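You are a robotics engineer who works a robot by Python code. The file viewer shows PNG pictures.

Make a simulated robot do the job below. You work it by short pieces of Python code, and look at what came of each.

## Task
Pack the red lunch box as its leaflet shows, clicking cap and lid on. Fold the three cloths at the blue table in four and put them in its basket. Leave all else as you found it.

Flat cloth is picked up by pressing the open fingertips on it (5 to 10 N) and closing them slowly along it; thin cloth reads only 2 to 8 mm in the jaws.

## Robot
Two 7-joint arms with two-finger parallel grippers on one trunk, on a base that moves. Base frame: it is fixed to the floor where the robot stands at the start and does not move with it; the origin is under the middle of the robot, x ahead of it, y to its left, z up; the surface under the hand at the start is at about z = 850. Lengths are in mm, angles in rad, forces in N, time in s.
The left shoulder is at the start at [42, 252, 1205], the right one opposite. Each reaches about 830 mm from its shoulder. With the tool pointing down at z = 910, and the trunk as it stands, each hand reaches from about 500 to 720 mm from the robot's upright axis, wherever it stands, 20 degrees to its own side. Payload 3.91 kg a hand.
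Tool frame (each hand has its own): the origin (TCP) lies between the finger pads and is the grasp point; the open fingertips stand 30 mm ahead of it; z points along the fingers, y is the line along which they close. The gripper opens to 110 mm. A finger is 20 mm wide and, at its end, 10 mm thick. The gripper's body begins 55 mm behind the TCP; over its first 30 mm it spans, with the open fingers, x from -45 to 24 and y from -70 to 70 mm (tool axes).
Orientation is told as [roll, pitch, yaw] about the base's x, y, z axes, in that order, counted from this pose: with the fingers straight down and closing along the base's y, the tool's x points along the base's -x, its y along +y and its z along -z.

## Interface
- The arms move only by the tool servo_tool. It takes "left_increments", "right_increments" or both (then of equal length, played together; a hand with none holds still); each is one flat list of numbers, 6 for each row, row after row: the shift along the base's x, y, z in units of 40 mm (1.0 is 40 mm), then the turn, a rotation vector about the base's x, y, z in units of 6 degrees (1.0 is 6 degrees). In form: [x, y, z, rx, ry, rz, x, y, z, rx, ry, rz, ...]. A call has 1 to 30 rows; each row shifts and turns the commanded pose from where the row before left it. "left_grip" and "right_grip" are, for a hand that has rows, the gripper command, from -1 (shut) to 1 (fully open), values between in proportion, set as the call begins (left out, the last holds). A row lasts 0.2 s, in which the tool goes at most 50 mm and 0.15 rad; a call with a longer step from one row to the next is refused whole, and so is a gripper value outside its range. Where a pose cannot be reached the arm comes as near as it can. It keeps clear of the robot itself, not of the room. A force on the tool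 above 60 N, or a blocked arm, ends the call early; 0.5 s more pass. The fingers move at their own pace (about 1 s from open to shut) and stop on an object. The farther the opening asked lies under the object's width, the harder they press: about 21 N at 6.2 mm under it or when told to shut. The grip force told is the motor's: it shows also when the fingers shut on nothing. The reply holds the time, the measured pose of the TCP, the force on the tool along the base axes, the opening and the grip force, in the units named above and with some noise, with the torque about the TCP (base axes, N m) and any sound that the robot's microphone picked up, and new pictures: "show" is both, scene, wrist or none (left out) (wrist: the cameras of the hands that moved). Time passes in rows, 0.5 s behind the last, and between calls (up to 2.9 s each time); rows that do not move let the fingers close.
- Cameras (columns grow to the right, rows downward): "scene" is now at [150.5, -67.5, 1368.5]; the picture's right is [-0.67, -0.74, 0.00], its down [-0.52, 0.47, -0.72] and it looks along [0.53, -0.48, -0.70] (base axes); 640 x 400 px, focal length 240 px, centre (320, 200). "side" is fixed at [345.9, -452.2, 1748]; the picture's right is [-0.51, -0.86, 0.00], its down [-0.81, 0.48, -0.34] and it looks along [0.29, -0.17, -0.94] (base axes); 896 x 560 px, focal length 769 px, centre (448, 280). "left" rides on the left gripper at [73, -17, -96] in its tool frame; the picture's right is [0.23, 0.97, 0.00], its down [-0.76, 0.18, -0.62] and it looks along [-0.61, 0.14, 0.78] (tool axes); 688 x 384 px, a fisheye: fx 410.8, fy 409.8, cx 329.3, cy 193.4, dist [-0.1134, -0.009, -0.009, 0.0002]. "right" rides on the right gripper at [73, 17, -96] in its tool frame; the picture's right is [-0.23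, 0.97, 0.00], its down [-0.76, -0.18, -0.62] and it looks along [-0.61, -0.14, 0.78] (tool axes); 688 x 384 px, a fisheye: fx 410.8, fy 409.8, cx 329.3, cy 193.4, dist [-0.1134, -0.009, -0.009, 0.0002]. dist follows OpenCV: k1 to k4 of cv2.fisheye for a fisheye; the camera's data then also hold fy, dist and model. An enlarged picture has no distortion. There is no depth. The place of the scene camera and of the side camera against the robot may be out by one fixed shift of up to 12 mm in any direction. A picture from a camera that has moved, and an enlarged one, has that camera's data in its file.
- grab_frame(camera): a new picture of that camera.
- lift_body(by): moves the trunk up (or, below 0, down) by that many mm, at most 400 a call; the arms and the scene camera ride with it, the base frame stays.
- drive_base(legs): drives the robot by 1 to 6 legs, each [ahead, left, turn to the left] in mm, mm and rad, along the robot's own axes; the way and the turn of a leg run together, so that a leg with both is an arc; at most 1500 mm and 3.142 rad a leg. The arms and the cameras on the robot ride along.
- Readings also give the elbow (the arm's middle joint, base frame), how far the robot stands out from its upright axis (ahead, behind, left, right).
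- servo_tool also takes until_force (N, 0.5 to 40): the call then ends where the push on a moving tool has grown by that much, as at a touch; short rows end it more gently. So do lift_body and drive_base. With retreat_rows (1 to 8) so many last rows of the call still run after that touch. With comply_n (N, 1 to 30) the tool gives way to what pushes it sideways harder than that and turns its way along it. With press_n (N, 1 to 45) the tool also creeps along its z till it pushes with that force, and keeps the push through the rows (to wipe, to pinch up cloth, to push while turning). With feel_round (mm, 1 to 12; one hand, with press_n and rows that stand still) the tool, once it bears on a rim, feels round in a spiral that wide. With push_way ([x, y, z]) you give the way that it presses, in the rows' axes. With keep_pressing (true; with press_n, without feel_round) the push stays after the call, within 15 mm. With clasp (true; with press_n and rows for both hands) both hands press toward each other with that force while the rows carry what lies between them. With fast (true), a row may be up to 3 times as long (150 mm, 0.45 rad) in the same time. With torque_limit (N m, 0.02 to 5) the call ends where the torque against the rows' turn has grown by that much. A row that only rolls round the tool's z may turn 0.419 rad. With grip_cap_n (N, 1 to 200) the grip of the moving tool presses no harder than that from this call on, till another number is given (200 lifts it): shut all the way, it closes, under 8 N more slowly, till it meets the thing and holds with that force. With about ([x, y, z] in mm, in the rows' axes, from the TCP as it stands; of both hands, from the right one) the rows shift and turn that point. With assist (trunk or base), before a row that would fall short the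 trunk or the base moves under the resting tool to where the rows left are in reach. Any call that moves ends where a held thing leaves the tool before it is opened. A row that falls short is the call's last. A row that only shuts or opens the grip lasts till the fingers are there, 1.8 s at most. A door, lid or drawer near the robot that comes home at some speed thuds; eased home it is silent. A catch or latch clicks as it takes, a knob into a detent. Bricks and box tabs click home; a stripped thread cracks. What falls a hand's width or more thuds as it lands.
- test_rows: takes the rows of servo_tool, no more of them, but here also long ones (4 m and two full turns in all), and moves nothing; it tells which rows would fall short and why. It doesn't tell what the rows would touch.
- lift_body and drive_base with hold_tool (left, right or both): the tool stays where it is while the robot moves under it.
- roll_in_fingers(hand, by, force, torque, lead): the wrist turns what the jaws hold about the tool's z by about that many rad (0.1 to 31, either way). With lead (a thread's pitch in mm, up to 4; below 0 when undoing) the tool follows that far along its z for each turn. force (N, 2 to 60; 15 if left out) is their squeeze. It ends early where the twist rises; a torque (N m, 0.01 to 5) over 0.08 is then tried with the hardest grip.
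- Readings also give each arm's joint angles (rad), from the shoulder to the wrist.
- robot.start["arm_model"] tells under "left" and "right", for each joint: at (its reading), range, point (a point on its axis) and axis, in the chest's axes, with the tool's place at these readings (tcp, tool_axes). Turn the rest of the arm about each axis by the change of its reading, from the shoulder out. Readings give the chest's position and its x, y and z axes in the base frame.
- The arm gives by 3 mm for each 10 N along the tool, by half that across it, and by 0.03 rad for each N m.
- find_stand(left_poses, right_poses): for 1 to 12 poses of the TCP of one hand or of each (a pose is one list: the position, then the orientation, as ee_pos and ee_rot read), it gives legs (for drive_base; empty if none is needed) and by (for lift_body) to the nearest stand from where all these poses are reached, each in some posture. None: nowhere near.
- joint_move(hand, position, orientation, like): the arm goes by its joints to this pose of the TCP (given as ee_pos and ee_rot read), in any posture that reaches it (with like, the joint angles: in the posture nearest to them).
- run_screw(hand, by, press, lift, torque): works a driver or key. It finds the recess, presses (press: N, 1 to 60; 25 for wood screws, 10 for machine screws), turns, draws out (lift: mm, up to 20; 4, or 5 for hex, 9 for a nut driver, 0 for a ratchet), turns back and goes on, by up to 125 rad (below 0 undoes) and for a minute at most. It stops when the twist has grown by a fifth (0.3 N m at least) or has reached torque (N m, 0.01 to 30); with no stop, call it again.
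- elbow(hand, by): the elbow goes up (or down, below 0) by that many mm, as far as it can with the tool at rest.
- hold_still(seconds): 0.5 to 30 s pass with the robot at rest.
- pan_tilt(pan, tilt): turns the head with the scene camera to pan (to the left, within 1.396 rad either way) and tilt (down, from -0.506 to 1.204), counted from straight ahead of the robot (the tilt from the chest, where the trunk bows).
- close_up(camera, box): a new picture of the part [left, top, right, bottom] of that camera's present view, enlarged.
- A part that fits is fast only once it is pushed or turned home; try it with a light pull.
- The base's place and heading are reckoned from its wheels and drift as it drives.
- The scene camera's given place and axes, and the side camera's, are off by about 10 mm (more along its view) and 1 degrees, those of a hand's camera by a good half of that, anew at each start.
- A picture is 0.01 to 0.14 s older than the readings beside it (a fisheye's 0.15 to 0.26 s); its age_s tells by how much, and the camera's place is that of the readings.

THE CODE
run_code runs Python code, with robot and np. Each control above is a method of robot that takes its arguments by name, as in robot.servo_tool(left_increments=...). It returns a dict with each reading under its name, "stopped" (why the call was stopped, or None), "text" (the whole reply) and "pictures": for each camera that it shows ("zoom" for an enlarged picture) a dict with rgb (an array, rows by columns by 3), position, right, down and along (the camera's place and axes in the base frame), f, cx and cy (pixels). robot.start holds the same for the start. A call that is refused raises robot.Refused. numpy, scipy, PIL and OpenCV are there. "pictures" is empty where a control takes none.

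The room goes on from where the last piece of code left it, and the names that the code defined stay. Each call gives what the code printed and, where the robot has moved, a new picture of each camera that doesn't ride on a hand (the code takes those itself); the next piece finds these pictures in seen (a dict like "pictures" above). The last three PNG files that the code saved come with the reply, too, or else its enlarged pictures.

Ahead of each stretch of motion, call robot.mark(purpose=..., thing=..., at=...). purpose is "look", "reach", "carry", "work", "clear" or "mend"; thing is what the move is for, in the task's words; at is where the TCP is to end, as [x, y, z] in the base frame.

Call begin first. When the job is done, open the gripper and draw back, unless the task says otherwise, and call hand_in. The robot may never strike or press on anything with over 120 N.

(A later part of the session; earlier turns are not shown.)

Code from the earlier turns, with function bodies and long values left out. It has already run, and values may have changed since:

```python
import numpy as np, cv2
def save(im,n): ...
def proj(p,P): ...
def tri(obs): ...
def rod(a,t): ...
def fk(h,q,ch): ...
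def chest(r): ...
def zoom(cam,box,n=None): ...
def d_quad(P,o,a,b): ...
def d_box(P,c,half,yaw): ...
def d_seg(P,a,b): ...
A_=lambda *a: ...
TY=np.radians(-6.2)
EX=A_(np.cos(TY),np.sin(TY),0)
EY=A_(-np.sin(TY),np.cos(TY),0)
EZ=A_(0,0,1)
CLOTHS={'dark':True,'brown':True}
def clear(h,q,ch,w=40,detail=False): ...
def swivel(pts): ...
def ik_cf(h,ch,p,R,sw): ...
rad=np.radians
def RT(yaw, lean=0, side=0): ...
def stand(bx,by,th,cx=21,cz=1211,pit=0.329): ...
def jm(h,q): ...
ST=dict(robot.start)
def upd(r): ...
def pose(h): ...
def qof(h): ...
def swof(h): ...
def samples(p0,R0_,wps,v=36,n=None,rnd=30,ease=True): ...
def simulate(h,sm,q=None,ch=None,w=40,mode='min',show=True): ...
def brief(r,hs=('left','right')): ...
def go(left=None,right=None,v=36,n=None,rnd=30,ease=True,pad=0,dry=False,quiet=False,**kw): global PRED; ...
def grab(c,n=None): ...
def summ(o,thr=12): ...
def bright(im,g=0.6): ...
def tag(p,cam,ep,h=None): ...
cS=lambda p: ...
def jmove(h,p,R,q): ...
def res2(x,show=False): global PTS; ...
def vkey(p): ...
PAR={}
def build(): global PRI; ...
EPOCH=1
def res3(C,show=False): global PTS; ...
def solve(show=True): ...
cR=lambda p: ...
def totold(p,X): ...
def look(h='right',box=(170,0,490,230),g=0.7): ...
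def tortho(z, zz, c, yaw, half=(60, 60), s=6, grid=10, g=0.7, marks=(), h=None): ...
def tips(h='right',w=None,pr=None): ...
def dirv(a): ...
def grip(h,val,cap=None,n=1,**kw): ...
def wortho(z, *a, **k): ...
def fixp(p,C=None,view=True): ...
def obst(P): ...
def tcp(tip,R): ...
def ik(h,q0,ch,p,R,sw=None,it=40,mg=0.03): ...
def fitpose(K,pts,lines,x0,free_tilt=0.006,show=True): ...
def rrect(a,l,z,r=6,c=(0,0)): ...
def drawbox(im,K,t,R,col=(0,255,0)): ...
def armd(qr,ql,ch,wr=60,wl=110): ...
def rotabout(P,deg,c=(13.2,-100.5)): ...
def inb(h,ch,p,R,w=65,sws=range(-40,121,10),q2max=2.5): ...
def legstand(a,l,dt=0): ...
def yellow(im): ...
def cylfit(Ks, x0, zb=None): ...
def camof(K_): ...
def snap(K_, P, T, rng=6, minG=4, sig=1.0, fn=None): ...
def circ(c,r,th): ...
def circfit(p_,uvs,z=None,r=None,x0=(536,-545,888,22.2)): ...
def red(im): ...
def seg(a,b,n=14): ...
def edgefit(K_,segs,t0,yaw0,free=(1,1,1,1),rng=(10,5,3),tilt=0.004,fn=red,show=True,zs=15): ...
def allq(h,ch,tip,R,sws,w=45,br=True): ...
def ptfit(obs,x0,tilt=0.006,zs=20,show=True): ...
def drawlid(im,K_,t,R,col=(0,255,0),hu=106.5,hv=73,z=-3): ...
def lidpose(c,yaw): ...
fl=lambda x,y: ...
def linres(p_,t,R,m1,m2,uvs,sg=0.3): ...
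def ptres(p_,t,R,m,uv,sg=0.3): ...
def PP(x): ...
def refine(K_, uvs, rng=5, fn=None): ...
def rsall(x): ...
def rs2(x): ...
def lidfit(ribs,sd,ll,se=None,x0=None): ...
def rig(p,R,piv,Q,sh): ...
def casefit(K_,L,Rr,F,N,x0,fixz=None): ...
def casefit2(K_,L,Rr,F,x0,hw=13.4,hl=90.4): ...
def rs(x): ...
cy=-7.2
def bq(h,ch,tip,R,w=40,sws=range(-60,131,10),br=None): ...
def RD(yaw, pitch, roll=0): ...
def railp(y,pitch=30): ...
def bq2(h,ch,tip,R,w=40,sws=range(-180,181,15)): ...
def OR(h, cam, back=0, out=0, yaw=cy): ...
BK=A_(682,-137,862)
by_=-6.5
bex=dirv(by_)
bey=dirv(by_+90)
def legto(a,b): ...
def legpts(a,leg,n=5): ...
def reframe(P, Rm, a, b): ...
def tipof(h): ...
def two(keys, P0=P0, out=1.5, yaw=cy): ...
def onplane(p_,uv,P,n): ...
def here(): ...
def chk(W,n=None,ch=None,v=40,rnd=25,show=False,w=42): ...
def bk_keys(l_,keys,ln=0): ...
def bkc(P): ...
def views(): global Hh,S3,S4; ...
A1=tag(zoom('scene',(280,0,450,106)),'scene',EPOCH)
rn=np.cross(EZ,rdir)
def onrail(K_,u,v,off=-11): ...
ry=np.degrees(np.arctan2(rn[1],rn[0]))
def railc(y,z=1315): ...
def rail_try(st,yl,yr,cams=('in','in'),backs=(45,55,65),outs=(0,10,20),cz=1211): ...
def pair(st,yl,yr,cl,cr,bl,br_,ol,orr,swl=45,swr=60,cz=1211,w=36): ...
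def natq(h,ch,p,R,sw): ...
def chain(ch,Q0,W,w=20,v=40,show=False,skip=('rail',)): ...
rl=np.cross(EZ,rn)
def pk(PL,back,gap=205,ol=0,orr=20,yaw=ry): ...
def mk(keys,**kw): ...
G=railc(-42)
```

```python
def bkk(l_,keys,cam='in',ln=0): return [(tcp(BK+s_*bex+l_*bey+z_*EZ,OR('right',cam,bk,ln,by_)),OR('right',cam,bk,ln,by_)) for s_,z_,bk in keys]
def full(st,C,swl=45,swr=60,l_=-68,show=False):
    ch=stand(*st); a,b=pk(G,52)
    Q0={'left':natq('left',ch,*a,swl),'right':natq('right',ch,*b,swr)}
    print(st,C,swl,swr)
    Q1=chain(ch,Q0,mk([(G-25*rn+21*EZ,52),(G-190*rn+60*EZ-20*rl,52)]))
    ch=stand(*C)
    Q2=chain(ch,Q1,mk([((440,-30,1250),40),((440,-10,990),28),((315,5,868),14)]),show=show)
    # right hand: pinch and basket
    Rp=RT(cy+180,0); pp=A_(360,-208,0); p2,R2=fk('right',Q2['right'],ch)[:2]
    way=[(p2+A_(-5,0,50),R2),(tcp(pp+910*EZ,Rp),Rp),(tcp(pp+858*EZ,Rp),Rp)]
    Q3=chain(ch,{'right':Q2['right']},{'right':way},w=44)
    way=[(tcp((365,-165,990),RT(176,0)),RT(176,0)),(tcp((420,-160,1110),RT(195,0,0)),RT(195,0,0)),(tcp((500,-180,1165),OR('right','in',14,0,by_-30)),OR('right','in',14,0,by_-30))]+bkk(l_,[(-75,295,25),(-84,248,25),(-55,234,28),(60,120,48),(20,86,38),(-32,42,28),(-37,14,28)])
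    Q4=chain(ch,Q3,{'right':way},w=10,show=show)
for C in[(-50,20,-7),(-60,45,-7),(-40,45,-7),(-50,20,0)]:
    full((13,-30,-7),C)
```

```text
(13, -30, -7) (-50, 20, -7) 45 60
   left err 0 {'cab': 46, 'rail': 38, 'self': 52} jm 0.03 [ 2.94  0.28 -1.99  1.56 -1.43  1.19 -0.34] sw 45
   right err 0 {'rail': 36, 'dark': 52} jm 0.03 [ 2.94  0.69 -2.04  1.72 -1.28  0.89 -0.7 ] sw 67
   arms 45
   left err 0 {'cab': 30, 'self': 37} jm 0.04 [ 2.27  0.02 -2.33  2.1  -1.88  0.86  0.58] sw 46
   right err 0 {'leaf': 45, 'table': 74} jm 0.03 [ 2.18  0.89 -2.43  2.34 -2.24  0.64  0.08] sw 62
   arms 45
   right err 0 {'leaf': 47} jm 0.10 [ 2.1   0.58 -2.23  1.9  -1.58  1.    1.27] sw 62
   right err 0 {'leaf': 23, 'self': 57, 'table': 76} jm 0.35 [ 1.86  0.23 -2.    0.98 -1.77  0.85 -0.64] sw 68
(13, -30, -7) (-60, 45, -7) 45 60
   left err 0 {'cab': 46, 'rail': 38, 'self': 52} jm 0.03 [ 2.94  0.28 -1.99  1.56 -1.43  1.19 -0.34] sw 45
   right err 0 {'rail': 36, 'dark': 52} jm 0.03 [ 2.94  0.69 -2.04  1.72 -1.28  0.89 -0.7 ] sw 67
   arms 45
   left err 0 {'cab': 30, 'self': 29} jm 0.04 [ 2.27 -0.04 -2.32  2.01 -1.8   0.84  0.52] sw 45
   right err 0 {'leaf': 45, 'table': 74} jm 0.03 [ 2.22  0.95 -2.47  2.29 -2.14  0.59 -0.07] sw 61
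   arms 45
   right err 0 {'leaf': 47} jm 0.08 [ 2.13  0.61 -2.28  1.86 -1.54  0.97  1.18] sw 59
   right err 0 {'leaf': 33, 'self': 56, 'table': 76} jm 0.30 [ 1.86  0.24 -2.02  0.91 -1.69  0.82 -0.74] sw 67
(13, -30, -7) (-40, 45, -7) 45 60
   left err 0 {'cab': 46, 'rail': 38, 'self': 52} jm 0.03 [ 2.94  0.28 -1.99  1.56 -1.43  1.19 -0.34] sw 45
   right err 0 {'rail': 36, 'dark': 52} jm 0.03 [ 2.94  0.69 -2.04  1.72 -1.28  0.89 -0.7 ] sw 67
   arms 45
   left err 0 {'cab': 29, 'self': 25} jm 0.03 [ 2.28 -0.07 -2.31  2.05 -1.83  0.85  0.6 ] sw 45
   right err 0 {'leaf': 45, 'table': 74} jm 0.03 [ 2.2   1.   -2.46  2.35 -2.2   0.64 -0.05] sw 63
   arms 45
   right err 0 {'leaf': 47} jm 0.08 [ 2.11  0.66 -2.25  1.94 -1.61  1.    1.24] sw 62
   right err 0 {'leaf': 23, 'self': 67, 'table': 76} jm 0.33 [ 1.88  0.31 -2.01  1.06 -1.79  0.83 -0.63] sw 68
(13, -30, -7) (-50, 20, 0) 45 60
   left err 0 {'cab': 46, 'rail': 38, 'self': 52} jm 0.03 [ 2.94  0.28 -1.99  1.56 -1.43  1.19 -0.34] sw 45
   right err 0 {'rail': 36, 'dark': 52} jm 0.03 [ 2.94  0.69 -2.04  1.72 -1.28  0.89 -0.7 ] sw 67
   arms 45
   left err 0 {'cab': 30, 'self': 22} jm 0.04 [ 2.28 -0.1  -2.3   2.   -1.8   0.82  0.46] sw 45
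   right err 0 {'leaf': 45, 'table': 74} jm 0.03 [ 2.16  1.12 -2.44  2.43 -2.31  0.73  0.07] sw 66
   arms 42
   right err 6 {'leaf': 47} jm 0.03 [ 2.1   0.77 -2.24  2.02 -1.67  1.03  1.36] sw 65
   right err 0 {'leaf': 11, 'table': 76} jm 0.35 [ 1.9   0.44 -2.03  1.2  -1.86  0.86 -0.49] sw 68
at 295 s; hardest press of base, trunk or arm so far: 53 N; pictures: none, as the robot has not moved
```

```python
CLOTHS['brown']=True
B1=(13,-35,-7)
ch0=chest(ST); ch1=stand(*B1)
def jmin(h,q0,q1,ch,qo=None,w=36):
    mn={}; zs=[]; dev=0; p0=fk(h,q0,ch)[0];p1=fk(h,q1,ch)[0]; ad=999
    for t in np.linspace(0,1,21):
        q=q0+(q1-q0)*t
        for k,x in clear(h,q,ch,w,True).items(): mn[k]=min(mn.get(k,99),x)
        p=fk(h,q,ch)[0]; dev=max(dev,d_seg(p[None],p0,p1)[0])
        if qo is not None: ad=min(ad,armd(q,qo,ch,w,w) if h=='right' else armd(qo,q,ch,w,w))
    return mn,'dev %d'%dev,'arms %d'%ad
ap=lambda bk: np.sin(rad(bk))*rn-np.cos(rad(bk))*EZ
for d in(90,130):
    a,b=pk(G-d*ap(52),52)
    for swr in(55,65):
        qr1=natq('right',ch1,*b,swr); print('right',d,swr,qr1.round(2),fk('right',qr1,ch0)[0].round(),jmin('right',qof('right'),qr1,ch0,qof('left')))
qr1=natq('right',ch1,*pk(G-110*ap(52),52)[1],60)
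for tip in[(640,-35,1380),(600,-20,1360),(560,-10,1340),(520,0,1330),(480,10,1300)]:
    for sw in(45,55,65):
        R=OR('left','in',52,0,ry); q=natq('left',ch1,tcp(tip,R),R,sw)
        if q is not None: print(tip,sw,q.round(2),jmin('left',qof('left'),q,ch1,qr1))
```

```text
right 90 55 [ 2.78  0.4  -2.17  1.23 -1.01  0.77 -1.03] [ 638. -158. 1389.] ({'leaf': 79, 'cab': 53, 'self': 72, 'rail': 70, 'brown': 71}, 'dev 24', 'arms 198')
right 90 65 [ 2.68  0.45 -1.99  1.23 -1.2   0.86 -0.96] [ 638. -158. 1389.] ({'leaf': 79, 'cab': 57, 'self': 73, 'brown': 70, 'rail': 69}, 'dev 28', 'arms 198')
right 130 55 [ 2.86  0.43 -2.17  1.3  -1.01  0.81 -0.98] [ 606. -154. 1414.] ({'leaf': 79, 'cab': 54, 'self': 73}, 'dev 27', 'arms 198')
right 130 65 [ 2.76  0.48 -1.98  1.3  -1.19  0.91 -0.92] [ 606. -154. 1414.] ({'leaf': 79, 'cab': 58, 'self': 73}, 'dev 31', 'arms 198')
(640, -35, 1380) 45 [ 2.87  0.22 -2.1   1.32 -1.37  1.1  -0.53] ({'cab': -77, 'self': 80}, 'dev 92', 'arms 39')
(640, -35, 1380) 55 [ 2.77  0.26 -1.93  1.32 -1.51  1.21 -0.52] ({'cab': -80}, 'dev 91', 'arms 39')
(640, -35, 1380) 65 [ 2.67  0.29 -1.76  1.32 -1.65  1.32 -0.52] ({'cab': -84}, 'dev 91', 'arms 39')
(600, -20, 1360) 45 [ 2.93  0.31 -2.09  1.56 -1.43  1.1  -0.38] ({'cab': -71}, 'dev 77', 'arms 68')
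(600, -20, 1360) 55 [ 2.82  0.36 -1.93  1.56 -1.55  1.22 -0.37] ({'cab': -77}, 'dev 77', 'arms 68')
(600, -20, 1360) 65 [ 2.7   0.39 -1.75  1.56 -1.67  1.35 -0.38] ({'cab': -80}, 'dev 78', 'arms 68')
(560, -10, 1340) 55 [ 2.86  0.43 -1.91  1.76 -1.59  1.26 -0.24] ({'cab': -69}, 'dev 66', 'arms 103')
(560, -10, 1340) 65 [ 2.72  0.47 -1.73  1.76 -1.69  1.4  -0.25] ({'cab': -72}, 'dev 68', 'arms 103')
(520, 0, 1330) 55 [ 2.89  0.49 -1.87  1.92 -1.59  1.31 -0.15] ({'cab': -60, 'self': 76}, 'dev 61', 'arms 138')
(520, 0, 1330) 65 [ 2.74  0.52 -1.69  1.92 -1.68  1.45 -0.16] ({'cab': -65, 'self': 76}, 'dev 63', 'arms 138')
(480, 10, 1300) 55 [ 2.89  0.54 -1.83  2.11 -1.62  1.35 -0.01] ({'cab': -40, 'self': 39}, 'dev 52', 'arms 184')
(480, 10, 1300) 65 [ 2.72  0.57 -1.64  2.11 -1.69  1.51 -0.02] ({'cab': -41, 'self': 39}, 'dev 54', 'arms 184')
at 295 s; hardest press of base, trunk or arm so far: 53 N; pictures: none, as the robot has not moved
```

```python
res=[]
for x in(380,420,460):
  for y in(-20,-60):
    for z in(1200,1260,1320):
      for bk in(20,35,50):
        for sw in(45,55):
            R=OR('left','in',bk,0,ry); q=natq('left',ch1,tcp((x,y,z),R),R,sw)
            if q is None or jm('left',q)<0.08: continue
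            mn,dv,ad=jmin('left',qof('left'),q,ch1,qr1); res.append((min(mn.values()) if mn else 80,(x,y,z),bk,sw,q.round(2),mn,ad))
res.sort(key=lambda t:-t[0])
for r_ in res[:12]: print(r_)
print(clear('left',qof('left'),ch1,40,True),fk('left',qof('left'),ch1)[2][3].round())
```

```text
(-2, (420, -20, 1200), 50, 45, array([ 2.87,  0.37, -1.88,  2.35, -1.7 ,  1.31,  0.41]), {'cab': 1, 'self': -2}, 'arms 242')
(-2, (420, -20, 1200), 50, 55, array([ 2.71,  0.41, -1.74,  2.35, -1.75,  1.48,  0.39]), {'cab': 0, 'self': -2}, 'arms 242')
(-12, (380, -20, 1200), 20, 55, array([ 2.78,  0.43, -1.77,  2.09, -1.13,  1.37,  0.01]), {'cab': -12, 'self': 16}, 'arms 213')
(-13, (420, -60, 1200), 50, 45, array([ 2.81,  0.26, -1.83,  2.25, -1.7 ,  1.36,  0.43]), {'cab': -6, 'self': -13}, 'arms 212')
(-13, (420, -60, 1200), 50, 55, array([ 2.66,  0.29, -1.7 ,  2.25, -1.76,  1.52,  0.4 ]), {'cab': -8, 'self': -13}, 'arms 212')
(-13, (460, -20, 1200), 50, 45, array([ 2.87,  0.38, -1.98,  2.27, -1.75,  1.23,  0.33]), {'cab': -13, 'self': 30}, 'arms 217')
(-14, (420, -20, 1200), 35, 55, array([ 2.76,  0.44, -1.78,  2.18, -1.45,  1.36,  0.14]), {'cab': -14, 'self': 13}, 'arms 215')
(-15, (460, -20, 1200), 50, 55, array([ 2.71,  0.43, -1.84,  2.27, -1.8 ,  1.39,  0.29]), {'cab': -15, 'self': 30}, 'arms 217')
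(-16, (380, -60, 1200), 20, 45, array([ 2.87,  0.28, -1.86,  2.  , -1.05,  1.26, -0.02]), {'cab': -16, 'self': 11}, 'arms 181')
(-18, (420, -60, 1200), 35, 45, array([ 2.85,  0.28, -1.87,  2.08, -1.38,  1.24,  0.15]), {'cab': -18, 'self': 6}, 'arms 190')
(-19, (460, -60, 1200), 50, 45, array([ 2.81,  0.27, -1.92,  2.17, -1.74,  1.27,  0.35]), {'cab': -19, 'self': 22}, 'arms 194')
(-20, (380, -60, 1200), 20, 55, array([ 2.72,  0.31, -1.72,  2.  , -1.15,  1.4 ,  0.05]), {'cab': -20, 'self': 11}, 'arms 181')
{'cab': 31} [ 295.  464. 1154.]
at 295 s; hardest press of base, trunk or arm so far: 53 N; pictures: none, as the robot has not moved
```

```python
for bx in(13,-40,-70,-100):
    chb=stand(bx,-35,-7); res=[]
    for x in(330,380,430,500,560,620):
      for y in(-30,-70):
        for z in(1260,1320,1380):
          for bk in(5,20,35,52):
            for sw in(50,60,70):
                R=OR('left','in',bk,0,ry); q=natq('left',ch1,tcp((x,y,z),R),R,sw)
                if q is None or jm('left',q)<0.06: continue
                m=min(clear('left',qof('left')+(q-qof('left'))*t,chb,36) for t in np.linspace(0.1,1,10))
                res.append((int(m),(x,y,z),bk,sw,q.round(2)))
    res.sort(key=lambda t:-t[0]); print(bx)
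    for r_ in res[:3]: print('  ',r_)
    print('   far:',[r_[:4] for r_ in res if r_[1][0]>=560][:3])
```

```text
13
   (-18, (330, -30, 1260), 20, 70, array([ 2.59,  0.37, -1.33,  2.03, -1.12,  1.74,  0.17]))
   (-19, (330, -30, 1260), 20, 50, array([ 2.9 ,  0.39, -1.65,  2.03, -0.96,  1.48,  0.02]))
   (-19, (330, -30, 1260), 20, 60, array([ 2.74,  0.39, -1.49,  2.03, -1.04,  1.6 ,  0.1 ]))
   far: [(-49, (560, -70, 1260), 52, 50), (-52, (560, -70, 1320), 52, 50), (-53, (560, -30, 1260), 52, 50)]
-40
   (17, (380, -70, 1260), 20, 50, array([ 2.84,  0.27, -1.72,  1.83, -1.01,  1.45, -0.09]))
   (15, (330, -30, 1260), 5, 50, array([ 2.9 ,  0.36, -1.77,  1.87, -0.72,  1.5 , -0.18]))
   (15, (330, -30, 1260), 5, 60, array([ 2.76,  0.38, -1.61,  1.87, -0.82,  1.6 , -0.08]))
   far: [(-20, (560, -30, 1260), 52, 50), (-20, (560, -70, 1260), 52, 50), (-22, (560, -70, 1260), 35, 50)]
-70
   (32, (500, -70, 1260), 52, 50, array([ 2.78,  0.3 , -1.85,  1.97, -1.71,  1.32,  0.13]))
   (31, (380, -30, 1260), 5, 50, array([ 2.88,  0.34, -1.87,  1.75, -0.74,  1.5 , -0.32]))
   (30, (380, -70, 1260), 5, 50, array([ 2.83,  0.23, -1.82,  1.65, -0.76,  1.52, -0.28]))
   far: [(8, (560, -70, 1260), 52, 50), (5, (560, -30, 1260), 52, 50), (2, (560, -70, 1260), 52, 60)]
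-100
   (57, (380, -30, 1260), 5, 50, array([ 2.88,  0.34, -1.87,  1.75, -0.74,  1.5 , -0.32]))
   (57, (380, -70, 1260), 5, 50, array([ 2.83,  0.23, -1.82,  1.65, -0.76,  1.52, -0.28]))
   (52, (380, -30, 1260), 5, 60, array([ 2.75,  0.36, -1.71,  1.75, -0.85,  1.6 , -0.22]))
   far: [(34, (560, -70, 1260), 52, 50), (28, (560, -70, 1260), 52, 60), (24, (560, -70, 1260), 52, 70)]
at 295 s; hardest press of base, trunk or arm so far: 53 N; pictures: none, as the robot has not moved
```

```python
S0=(-115,-35,-7); chS=stand(*S0)
aL,bR=pk(G-100*ap(52),52)
qr1=natq('right',ch1,*bR,60)
print('right jmove',jmin('right',qof('right'),qr1,ch0,qof('left')),qr1.round(2))
leg=legto(here(),S0); print(leg)
for s_ in legpts(here(),leg,4): print(np.round(s_),clear('right',qr1,stand(*s_),36,True),clear('left',qof('left'),stand(*s_),42,True))
for tip,bk,sw in[((540,-50,1260),52,50),((560,-50,1280),52,52),((570,-40,1300),52,52)]:
    R=OR('left','in',bk,0,ry); q=natq('left',ch1,tcp(tip,R),R,sw); print(tip,q.round(2),jmin('left',qof('left'),q,chS,qr1))
    Qe=chain(chS,{'left':q},{'left':[reframe(*aL,B1,S0)]},w=36)
    print('   arms',int(armd(qr1,Qe['left'],chS,36,36)))
    for s_ in legpts(S0,legto(S0,B1),3): print('   ',np.round(s_),clear('left',Qe['left'],stand(*s_),36,True),clear('right',qr1,stand(*s_),36,True))
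    chain(ch1,{'left':Qe['left'],'right':qr1},mk([(G,52)]),w=36)
```

```text
right jmove ({'leaf': 79, 'cab': 56, 'self': 73, 'rail': 73, 'brown': 74}, 'dev 27', 'arms 198') [ 2.75  0.43 -2.08  1.25 -1.11  0.82 -0.98]
[-110.21282910802435, -97.50555740280569, -0.004173047639603075]
[-24.  28.  -7.] {} {'cab': 76}
[-54.   7.  -7.] {} {}
[-85. -14.  -7.] {} {}
[-115.  -35.   -7.] {} {}
(540, -50, 1260) [ 2.79  0.34 -1.95  1.91 -1.72  1.22  0.04] ({'cab': 45}, 'dev 48', 'arms 132')
   left err 0 {'cab': 74, 'self': 73} jm 0.18 [ 2.67  0.22 -1.9   1.14 -1.54  1.19 -0.63] sw 59
   arms 45
    [-72. -35.  -7.] {'self': 73} {}
    [-30. -35.  -7.] {'self': 73} {}
    [ 13. -35.  -7.] {'self': 73} {}
   left err 0 {'cab': 35, 'self': 51, 'rail': 23, 'brown': 23} jm 0.32 [ 2.48  0.1  -1.93  0.84 -1.57  1.07 -0.76] sw 61
   right err 0 {'rail': 21, 'dark': 41, 'brown': 23, 'self': 80} jm 0.25 [ 2.52  0.32 -2.05  0.97 -1.08  0.77 -1.15] sw 62
   arms 45
(560, -50, 1280) [ 2.77  0.34 -1.93  1.82 -1.7   1.22 -0.06] ({'cab': 30}, 'dev 54', 'arms 111')
   left err 0 {'cab': 76, 'self': 73} jm 0.20 [ 2.67  0.22 -1.89  1.14 -1.55  1.2  -0.63] sw 60
   arms 45
    [-72. -35.  -7.] {'self': 73} {}
    [-30. -35.  -7.] {'self': 73} {}
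    [ 13. -35.  -7.] {'self': 73} {}
   left err 0 {'cab': 34, 'self': 51, 'rail': 23, 'brown': 23} jm 0.33 [ 2.47  0.1  -1.92  0.84 -1.58  1.07 -0.76] sw 62
   right err 0 {'rail': 21, 'dark': 41, 'brown': 23, 'self': 80} jm 0.25 [ 2.52  0.32 -2.05  0.97 -1.08  0.77 -1.15] sw 62
   arms 45
(570, -40, 1300) [ 2.8   0.35 -1.94  1.77 -1.66  1.21 -0.14] ({'cab': 17}, 'dev 59', 'arms 98')
   left err 0 {'cab': 77, 'self': 73} jm 0.18 [ 2.68  0.21 -1.91  1.14 -1.54  1.19 -0.63] sw 59
   arms 45
    [-72. -35.  -7.] {'self': 73} {}
    [-30. -35.  -7.] {'self': 73} {}
    [ 13. -35.  -7.] {'self': 73} {}
   left err 0 {'cab': 36, 'self': 51, 'rail': 23, 'brown': 23} jm 0.31 [ 2.48  0.1  -1.94  0.84 -1.56  1.06 -0.76] sw 61
   right err 0 {'rail': 21, 'dark': 41, 'brown': 23, 'self': 80} jm 0.25 [ 2.52  0.32 -2.05  0.97 -1.08  0.77 -1.15] sw 62
   arms 45
at 295 s; hardest press of base, trunk or arm so far: 53 N; pictures: none, as the robot has not moved
```

```python
pr,Rr=fk('right',qr1,ch0)[:2]
robot.mark(purpose='reach',thing='brown cloth',at=[float(x) for x in pk(G,52)[1][0].round()])
r=jmove('right',pr,Rr,qr1)
r=upd(robot.drive_base(legs=[legto(here(),S0)])); brief(r); print(here())
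R=OR('left','in',52,0,ry); qL=natq('left',ch1,tcp((540,-50,1260),R),R,46); print(qL.round(2),jmin('left',qof('left'),qL,chest(ST),qof('right')))
```

```text
t 300.5 stopped: None
  right [629.4, -157.6, 1395.6] [ 54.   12.1 -80.6] w 23.7 gf 0.1 F [-0.1, 1.4, -0.1] T [-0.13, -0.01, -0.17] sw 64 [ 2.72  0.45 -2.01  1.25 -1.18  0.86 -0.95] {}
  * hardest press of base, trunk or arm so far : 53 N
  * stops so far : 2
  asked q [ 2.75  0.43 -2.08  1.25 -1.11  0.82 -0.98]
t 302.4 stopped: None
  left [228.4, 162.3, 957.4] [-0.1  0.  82.7] w 42.3 gf 0.0 F [-0.1, -0.3, -0.6] T [0.04, 0.0, -0.02] sw 93 [ 1.61  1.07 -1.48  2.42 -1.78  1.57 -0.23] {}
  right [507.5, -242.3, 1395.4] [ 54.   12.1 -80.8] w 23.7 gf 0.0 F [-0.2, 1.4, 0.0] T [-0.13, -0.01, -0.18] sw 64 [ 2.72  0.45 -2.01  1.25 -1.18  0.86 -0.95] {}
  * hardest press of base, trunk or arm so far : 53 N
  * stops so far : 2
(-121.2, -34.5, np.float64(-7.104676659622208))
[ 2.84  0.32 -2.01  1.91 -1.69  1.16  0.05] ({'cab': 48, 'self': 78}, 'dev 48', 'arms 131')
at 302 s; hardest press of base, trunk or arm so far: 53 N; pictures: scene, side
```

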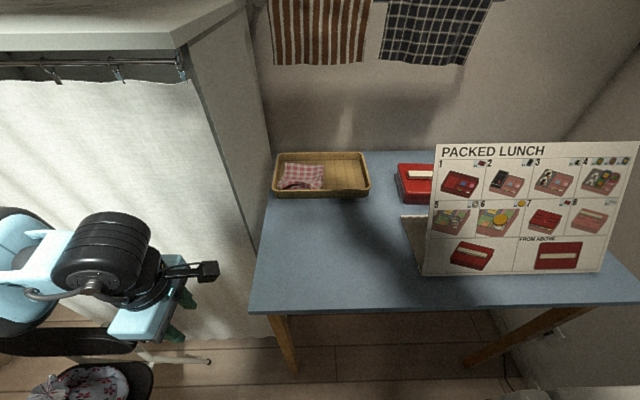

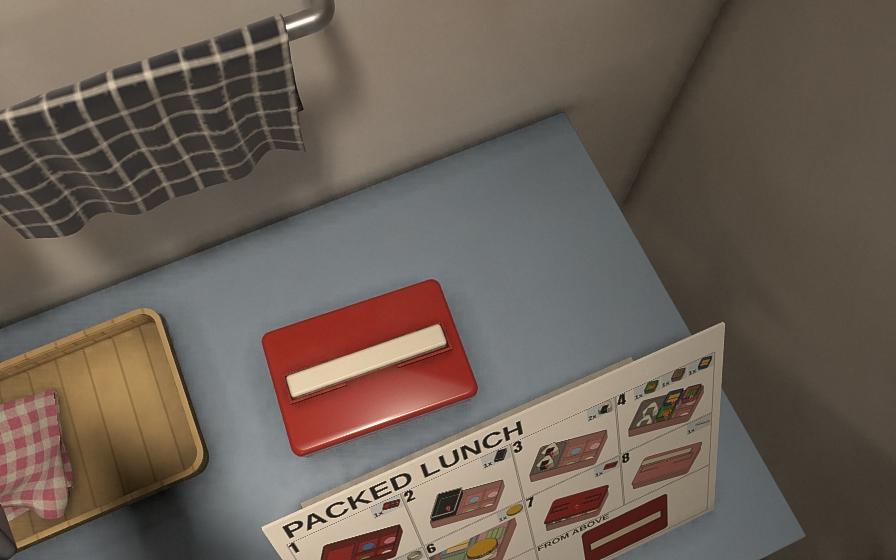

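```python
def overlay(K_,n='a.png',s=2):
    c=camof(K_); im=cv2.resize(bright(K_['rgb'],0.7),None,fx=s,fy=s,interpolation=cv2.INTER_CUBIC)
    L=[[BK+a*103*bex+b*154*bey+33*EZ for a,b in((-1,-1),(-1,1),(1,1),(1,-1),(-1,-1))],[A_(297,-321,853),A_(449,-339,1116),A_(398,-767,1116)],
       [A_(425,72,1309)+EY*300,A_(425,72,1309),A_(425,72,1309)+EX*400],[A_(450,64,1260),A_(450,64,500)],[A_(265,71,853)+EX*500,A_(265,71,853),A_(265,71,853)-EY*800],[railc(10),railc(-560)]]
    for P in L:
        uv=proj(c,np.array(P))*s; cv2.polylines(im,[(uv*16).astype(np.int32)],False,(0,255,0),1,cv2.LINE_AA,4)
    save(im,n)
Ks=tag(grab('scene'),'scene',EPOCH); overlay(Ks)
```

```text
at 302 s; hardest press of base, trunk or arm so far: 53 N; pictures: a.png
```

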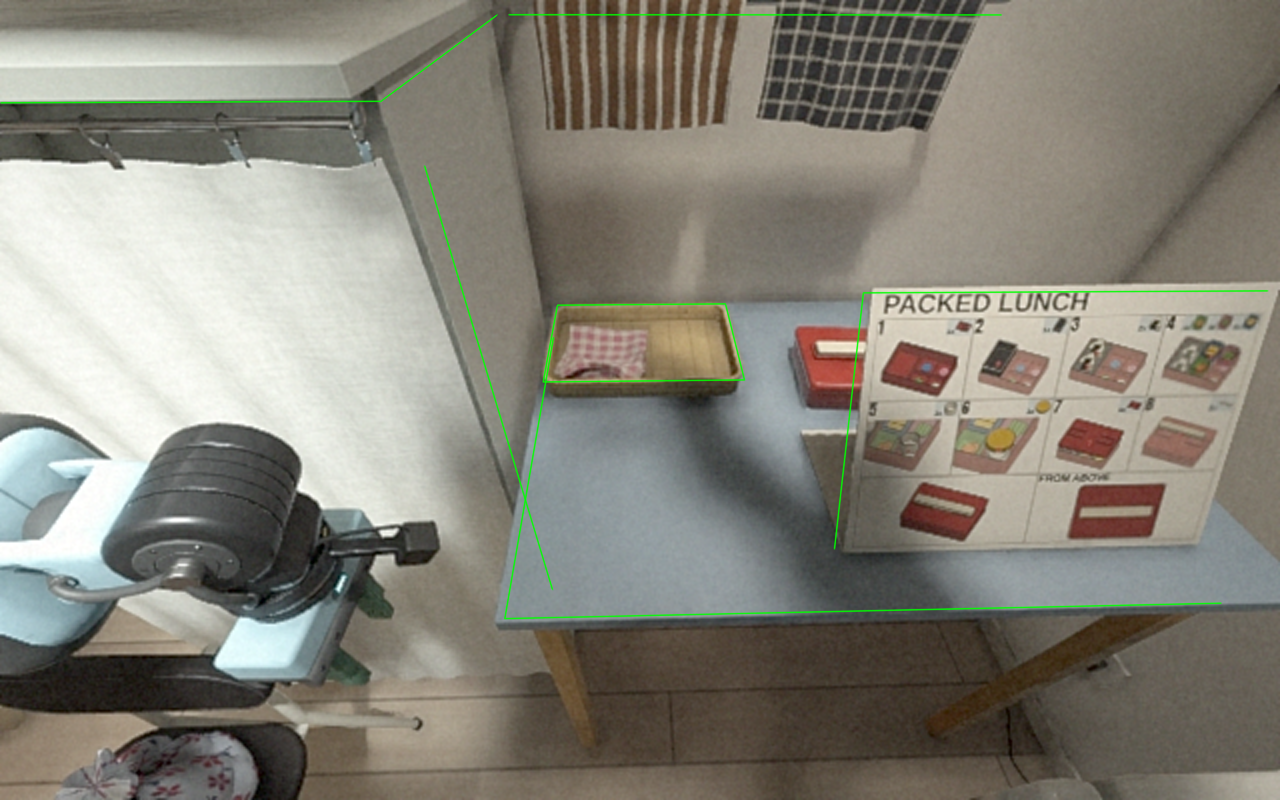

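```python
Kr=tag(grab('right'),'right',EPOCH); overlay(Kr,'a.png')
Zs=tag(zoom('scene',(140,0,300,100)),'scene',EPOCH); save(bright(Zs['rgb'],0.7),'b.png'); print(camof(Kr)['position'],camof(Kr)['along'],camof(Zs)['position'])
```

```text
[ 428.22078651 -199.80414263 1489.59709593] [ 0.61030445 -0.38410222 -0.6927297 ] [  46.94151115  -49.40610876 1393.10277172]
at 302 s; hardest press of base, trunk or arm so far: 53 N; pictures: a.png, b.png
```

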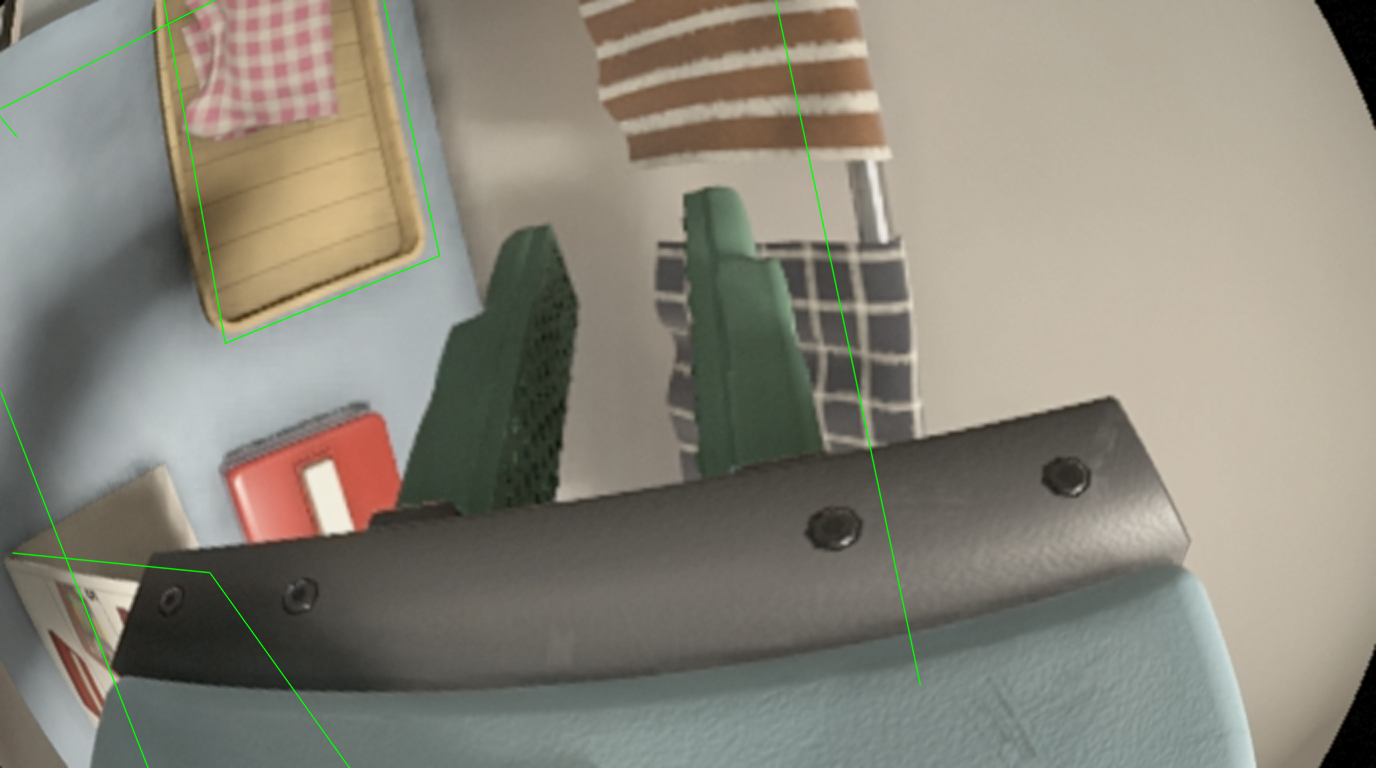

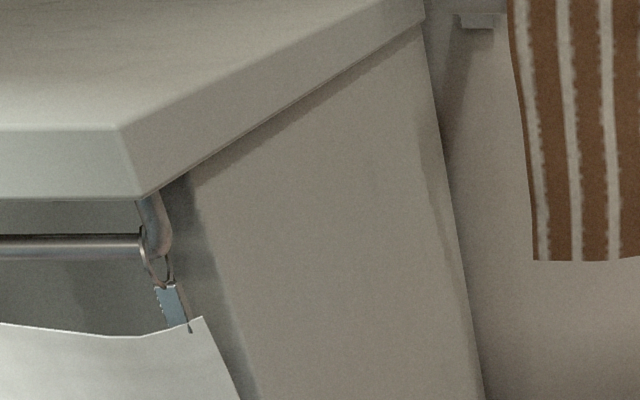

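```python
cN=camof(Ks); cO=dict(cN); Rz=rod(EZ,rad(-6.78+7.10)); cO['position']=camof(A1)['position']
for a in('right','down','along'): cO[a]=Rz@cN[a]
print('basket check',proj(cO,np.array([BK-103*bex-154*bey+33*EZ])))
print('cab top corner',tri([(camof(Zs),121,129),(cO,232,55)]),'slab bottom',tri([(camof(Zs),140,198),(cO,241,80)]))
Zr=look('right',(300,20,480,200)); save(bright(Zr['rgb'],0.7),'a.png')
Zs2=tag(zoom('scene',(340,0,440,62)),'scene',EPOCH); save(bright(Zs2['rgb'],0.7),'b.png')
print(PAR['scene'],PAR['shift'],[k for k in PAR])
```

```text
basket check [[415.27761787 217.34474021]]
cab top corner (array([ 407.8,   81.3, 1333.8]), array([2., 2.])) slab bottom (array([ 385.2,   74.5, 1321. ]), array([2., 2.]))
[-6.08743657e+00 -7.84287908e+00 -2.65109774e+01  1.21281105e-02
  8.28167224e-03  5.82695032e-03] [ 3.07287784 -1.7790747   2.4221788 ] ['side', 'scene', 'right', 'left', 'shift', 'zt', 'fing', 'ep0', ('right', np.int64(249), np.int64(-104), np.int64(637)), ('right', np.int64(317), np.int64(-175), np.int64(573)), ('right', np.int64(116), np.int64(-185), np.int64(601)), ('right', np.int64(359), np.int64(-188), np.int64(517)), ('right', np.int64(258), np.int64(-210), np.int64(537))]
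at 302 s; hardest press of base, trunk or arm so far: 53 N; pictures: a.png, b.png
```

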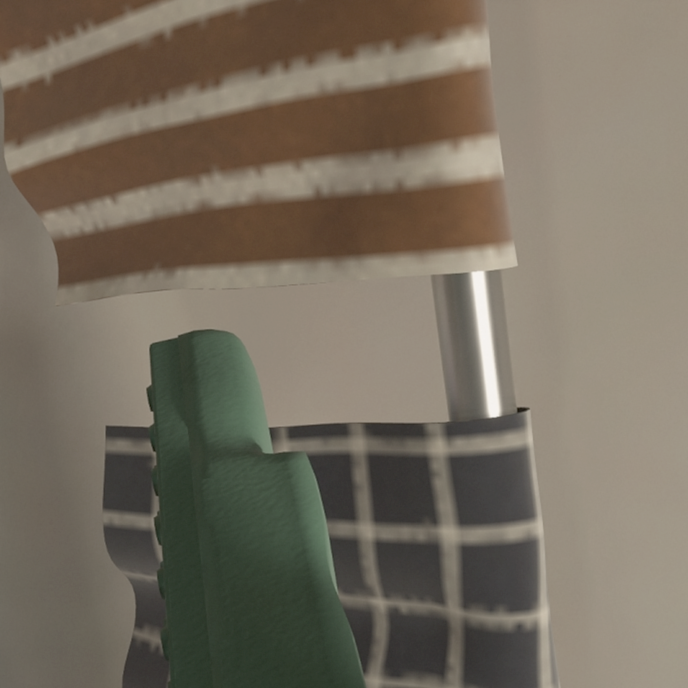

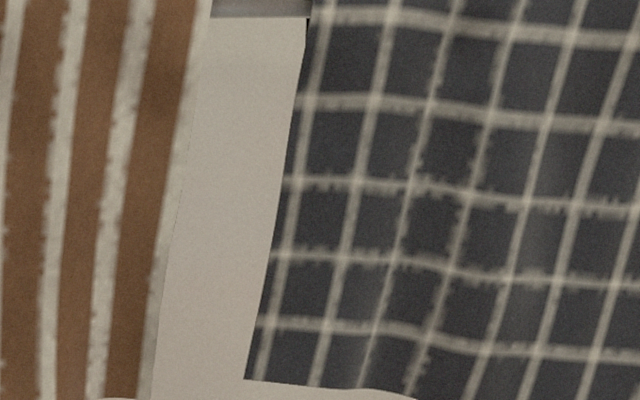

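```python
cr_,cs_=camof(Zr),camof(Zs2)
print('rail at brown R',tri([(cr_,467,272),(cs_,212,-3)]))
print('rail at dark L',tri([(cr_,483,419),(cs_,310,-3)]))
print('brown hem R',tri([(cr_,58,304),(cs_,137,398)]))
print('dark hem L',tri([(cr_,106,426),(cs_,244,379)]))
print('rail width px',68,'->',68/Zr['f']*np.linalg.norm(A_(735,-280,1335)-cr_['position']))
```

```text
rail at brown R (array([ 715.5, -259.8, 1329.7]), array([4.1, 4.1]))
rail at dark L (array([ 707.3, -292.5, 1330.7]), array([4.4, 4.4]))
brown hem R (array([ 704.8, -247.1, 1207.9]), array([5.3, 5.3]))
dark hem L (array([ 700. , -285.6, 1215.4]), array([2.7, 2.7]))
rail width px 68 -> 17.976776575521253
at 302 s; hardest press of base, trunk or arm so far: 53 N; pictures: none, as the robot has not moved
```

```python
RZ=1332
def railc(y,z=None): return A_(763+(y-10)*68/570,y,RZ if z is None else z)
def obst(P):
    o={}
    o['leaf']=np.minimum(d_quad(P,A_(449,-339,1122),A_(-51,-428,0),A_(-150,18,-269)),d_quad(P,A_(466,-420,850),A_(-32,-280,0),A_(-70,9,150)))-2
    o['wall']=-((P-A_(762,-885,0))@EX)
    o['cab']=np.minimum(d_box(P,A_(450,70,660)+EX*200+EY*400,A_(200,400,660),TY),d_box(P,A_(412,76,1318)+EX*220+EY*400,A_(220,400,17),TY))
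    o['cab']=np.minimum(o['cab'],d_seg(P,A_(420,85,1290),A_(420,85,1290)+EY*700)-8)
    o['rail']=np.minimum(d_seg(P,railc(10),railc(-560)),d_seg(P,railc(-560),(800,-572,RZ)))-10
    o['table']=d_box(P,A_(162,-818,425)+EX*300+EY*450,A_(300,450,425),TY)
    o['fridge']=d_box(P,A_(72,-350,425)-EX*260-EY*300,A_(260,300,425),TY)
    o['rwall']=(P-A_(748,-1010,0))@EY
    if CLOTHS['dark']: o['dark']=d_quad(P,A_(712,-295,RZ),A_(-26,-235,0),A_(0,0,-135))+5
    if CLOTHS['brown']: o['brown']=d_quad(P,A_(745,-25,RZ),A_(-27,-240,0),A_(0,0,-135))+5
    return o
G=railc(-42); chS=chest(ST); S0=here()
for tip,bk,sw in[((540,-50,1260),52,46),((520,-50,1260),52,46),((520,-70,1260),52,46),((500,-70,1260),40,46),((480,-60,1270),30,48)]:
    R=OR('left','in',bk,0,ry); q=natq('left',ch1,tcp(tip,R),R,sw); print(tip,q.round(2),jmin('left',qof('left'),q,chS,qof('right')))
for bk in(52,46):
  for B in[(13,-35,-7),(13,-60,-7)]:
    for sw in(45,55,65):
        a,b=pk(G,bk); q=natq('left',stand(*B),*a,sw); print(bk,B,sw,None if q is None else (q.round(2),clear('left',q,stand(*B),36,True)))
```

```text
(540, -50, 1260) [ 2.84  0.32 -2.01  1.91 -1.69  1.16  0.05] ({'cab': 53, 'self': 78}, 'dev 48', 'arms 131')
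(520, -50, 1260) [ 2.85  0.33 -1.97  1.97 -1.68  1.2   0.09] ({'cab': 60, 'self': 62}, 'dev 46', 'arms 144')
(520, -70, 1260) [ 2.82  0.27 -1.94  1.92 -1.69  1.22  0.09] ({'cab': 66, 'self': 58}, 'dev 48', 'arms 130')
(500, -70, 1260) [ 2.85  0.26 -1.93  1.81 -1.4   1.24 -0.09] ({'cab': 63, 'self': 66}, 'dev 48', 'arms 123')
(480, -60, 1270) [ 2.85  0.28 -1.9   1.72 -1.18  1.32 -0.24] ({'cab': 53, 'self': 80}, 'dev 51', 'arms 120')
52 (13, -35, -7) 45 (array([ 2.6 ,  0.04, -2.19,  0.81, -1.28,  0.98, -0.81]), {'cab': 38, 'rail': 21, 'brown': 22, 'self': 49})
52 (13, -35, -7) 55 (array([ 2.54,  0.07, -2.03,  0.81, -1.45,  1.05, -0.8 ]), {'cab': 26, 'rail': 21, 'brown': 22, 'self': 50})
52 (13, -35, -7) 65 (array([ 2.48,  0.09, -1.86,  0.81, -1.61,  1.12, -0.79]), {'cab': 10, 'rail': 21, 'brown': 22, 'self': 50})
52 (13, -60, -7) 45 (array([ 2.63,  0.1 , -2.22,  0.9 , -1.27,  0.95, -0.81]), {'cab': 38, 'rail': 21, 'brown': 22, 'self': 58})
52 (13, -60, -7) 55 (array([ 2.57,  0.14, -2.05,  0.9 , -1.44,  1.02, -0.79]), {'cab': 32, 'rail': 21, 'brown': 22, 'self': 60})
52 (13, -60, -7) 65 (array([ 2.5 ,  0.17, -1.88,  0.9 , -1.6 ,  1.1 , -0.78]), {'cab': 14, 'rail': 21, 'brown': 22, 'self': 60})
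46 (13, -35, -7) 45 (array([ 2.54, -0.06, -2.19,  0.55, -1.12,  1.12, -1.01]), {'cab': 23, 'rail': 21, 'brown': 23, 'self': 35})
46 (13, -35, -7) 55 (array([ 2.5 , -0.03, -2.03,  0.55, -1.29,  1.17, -0.99]), {'cab': 14, 'rail': 21, 'brown': 23, 'self': 35})
46 (13, -35, -7) 65 (array([ 2.45, -0.02, -1.86,  0.55, -1.46,  1.21, -0.98]), {'cab': 5, 'rail': 21, 'brown': 23, 'self': 36})
46 (13, -60, -7) 45 (array([ 2.58,  0.03, -2.22,  0.68, -1.12,  1.08, -0.99]), {'cab': 34, 'rail': 21, 'brown': 22, 'self': 47})
46 (13, -60, -7) 55 (array([ 2.53,  0.06, -2.05,  0.68, -1.29,  1.14, -0.96]), {'cab': 21, 'rail': 21, 'brown': 23, 'self': 48})
46 (13, -60, -7) 65 (array([ 2.48,  0.08, -1.88,  0.68, -1.46,  1.2 , -0.95]), {'cab': 9, 'rail': 21, 'brown': 23, 'self': 49})
at 302 s; hardest press of base, trunk or arm so far: 53 N; pictures: none, as the robot has not moved
```

```python
B1=(13,-60,-7); chB=stand(*B1)
R=OR('left','in',52,0,ry); qL=natq('left',ch1,tcp((545,-40,1270),R),R,43); print(qL.round(2),jmin('left',qof('left'),qL,chS,qof('right')))
pl,Rl=fk('left',qL,chS)[:2]
robot.mark(purpose='reach',thing='brown cloth',at=[float(x) for x in pk(G,52)[0][0].round()])
assert min(jmin('left',qof('left'),qL,chS,qof('right'))[0].values())>35
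r=jmove('left',pl,Rl,qL)
aL,bR=pk(G-90*ap(52),52)
W={'left':[reframe(*aL,B1,here())],'right':[reframe(*bR,B1,here())]}
Q=chk(W,w=36)
SM=go(**W,dry=True) if False else None
```

```text
[ 2.9   0.32 -2.07  1.9  -1.64  1.1   0.01] ({'cab': 47}, 'dev 50', 'arms 131')
t 305.9 stopped: None
  left [393.4, -36.3, 1289.8] [-51.9   0.1  83.2] w 42.3 gf 0.1 F [-0.3, -0.2, -0.3] T [0.02, -0.05, 0.03] sw 46 [ 2.87  0.34 -2.02  1.9  -1.66  1.15 -0.  ] {}
  * hardest press of base, trunk or arm so far : 53 N
  * stops so far : 2
  asked q [ 2.9   0.32 -2.07  1.9  -1.64  1.1   0.01]
left n 7 err 0 min {'cab': 50, 'self': 80} jm 0.11 end [ 2.74  0.26 -1.97  1.17 -1.47  1.16 -0.66] sw 57
right n 7 err 0 min {} jm 0.23 end [ 2.74  0.4  -2.01  1.23 -1.16  0.87 -0.92] sw 61
  arms 44
at 306 s; hardest press of base, trunk or arm so far: 53 N; pictures: scene, side
```

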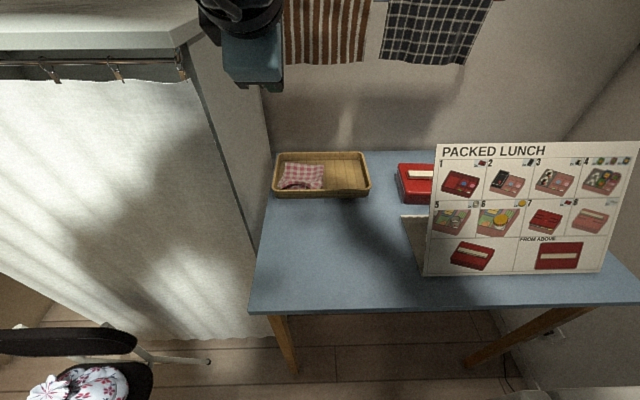

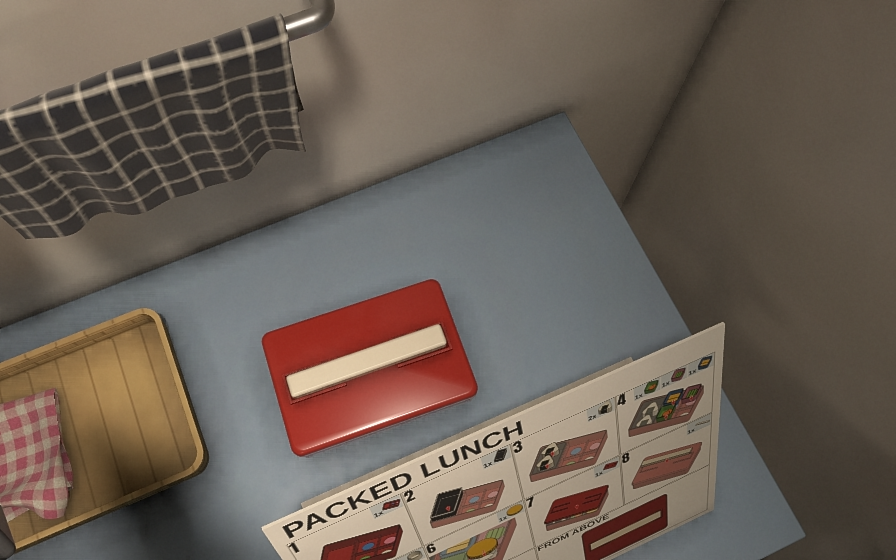

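```python
pL0,RL0=pose('left'); pL1,RL1=W['left'][0]
W['left']=[(pL0+A_(45,5,85),RL1),(pL1,RL1)]
Q=chk(W,w=38)
r=go(**W,v=36,pad=1,left_grip=38/55-1,right_grip=38/55-1)
for s_ in legpts(here(),legto(here(),B1),4): print(np.round(s_),clear('left',qof('left'),stand(*s_),38,True),clear('right',qof('right'),stand(*s_),38,True))
chain(chB,{h:qof(h) for h in W},mk([(G,52)]),w=38)
save(bright(grab('left')['rgb'],0.7),'a.png'); save(bright(grab('right')['rgb'],0.7),'b.png')
```

```text
left n 7 err 0 min {'cab': 67, 'self': 80} jm 0.10 end [ 2.74  0.26 -1.97  1.17 -1.47  1.16 -0.66] sw 57
right n 7 err 0 min {} jm 0.23 end [ 2.74  0.4  -2.01  1.23 -1.16  0.87 -0.92] sw 61
  arms 38
t 307.6 stopped: None
  left [528.4, -6.6, 1405.1] [-52.1  -0.3  83.1] w 38.4 gf 0.0 F [-0.1, -0.6, -0.2] T [0.06, -0.02, 0.06] sw 71 [ 2.6   0.29 -1.73  1.18 -1.68  1.3  -0.66] {'cab': 69, 'self': 79}
  right [504.3, -221.0, 1404.5] [ 54.   12.1 -80.8] w 37.7 gf 0.1 F [-0.1, 1.3, 0.0] T [-0.12, 0.0, -0.16] sw 61 [ 2.73  0.4  -2.01  1.24 -1.17  0.87 -0.92] {}
  * left joints allow a turn about the tool's z of : [2.269, -3.665]
  * right joints allow a turn about the tool's z of : [4.189, -2.094]
  * hardest press of base, trunk or arm so far : 53 N
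  * stops so far : 2
[-88. -41.  -7.] {'cab': 70, 'self': 79} {}
[-54. -47.  -7.] {'cab': 71, 'self': 79} {}
[-21. -54.  -7.] {'cab': 72, 'self': 79} {}
[ 13. -60.  -7.] {'cab': 51, 'self': 79} {}
   left err 0 {'cab': 2, 'self': 60, 'rail': 22, 'brown': 23} jm 0.39 [ 2.45  0.18 -1.76  0.9  -1.71  1.16 -0.79] sw 72
   right err 0 {'rail': 20, 'dark': 41, 'brown': 23, 'self': 75} jm 0.27 [ 2.52  0.28 -1.99  0.95 -1.14  0.82 -1.1 ] sw 63
   arms 45
at 308 s; hardest press of base, trunk or arm so far: 53 N; pictures: scene, side, a.png, b.png
```

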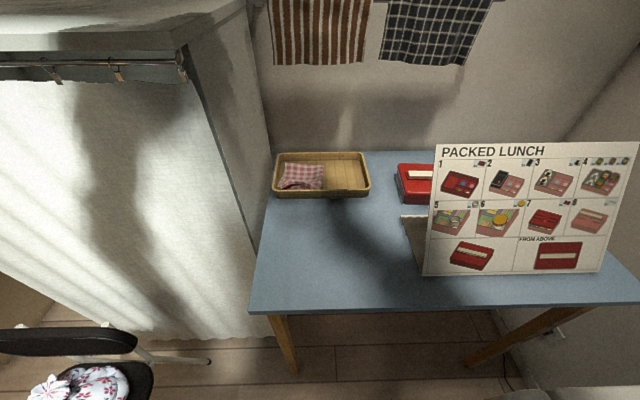

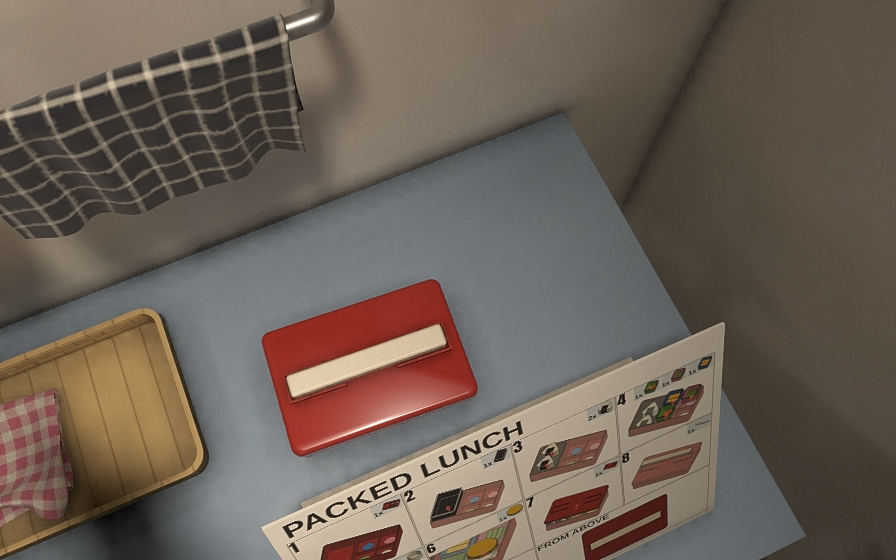

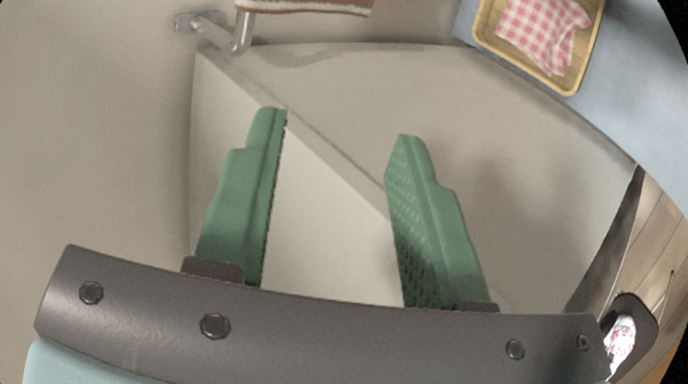

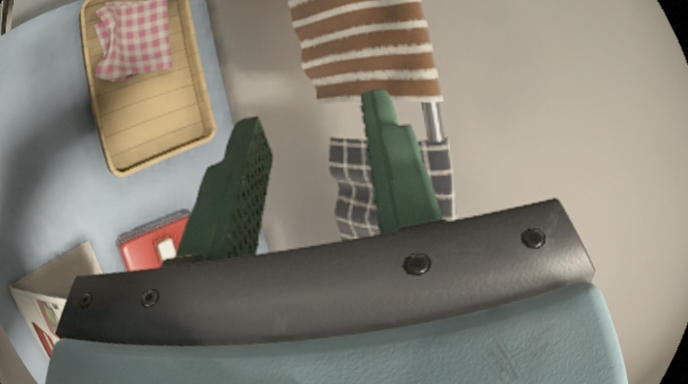

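```python
ZL=look('left',(160,0,400,134)); save(bright(ZL['rgb'],0.7),'a.png')
ZR=look('right',(300,20,480,200)); save(bright(ZR['rgb'],0.7),'b.png')
ZS=tag(zoom('side',(240,0,368,80)),'side',EPOCH); save(bright(ZS['rgb'],0.7),'c.png'); print(ZL['rgb'].shape)
```

```text
(688, 688, 3)
at 308 s; hardest press of base, trunk or arm so far: 53 N; pictures: a.png, b.png, c.png
```

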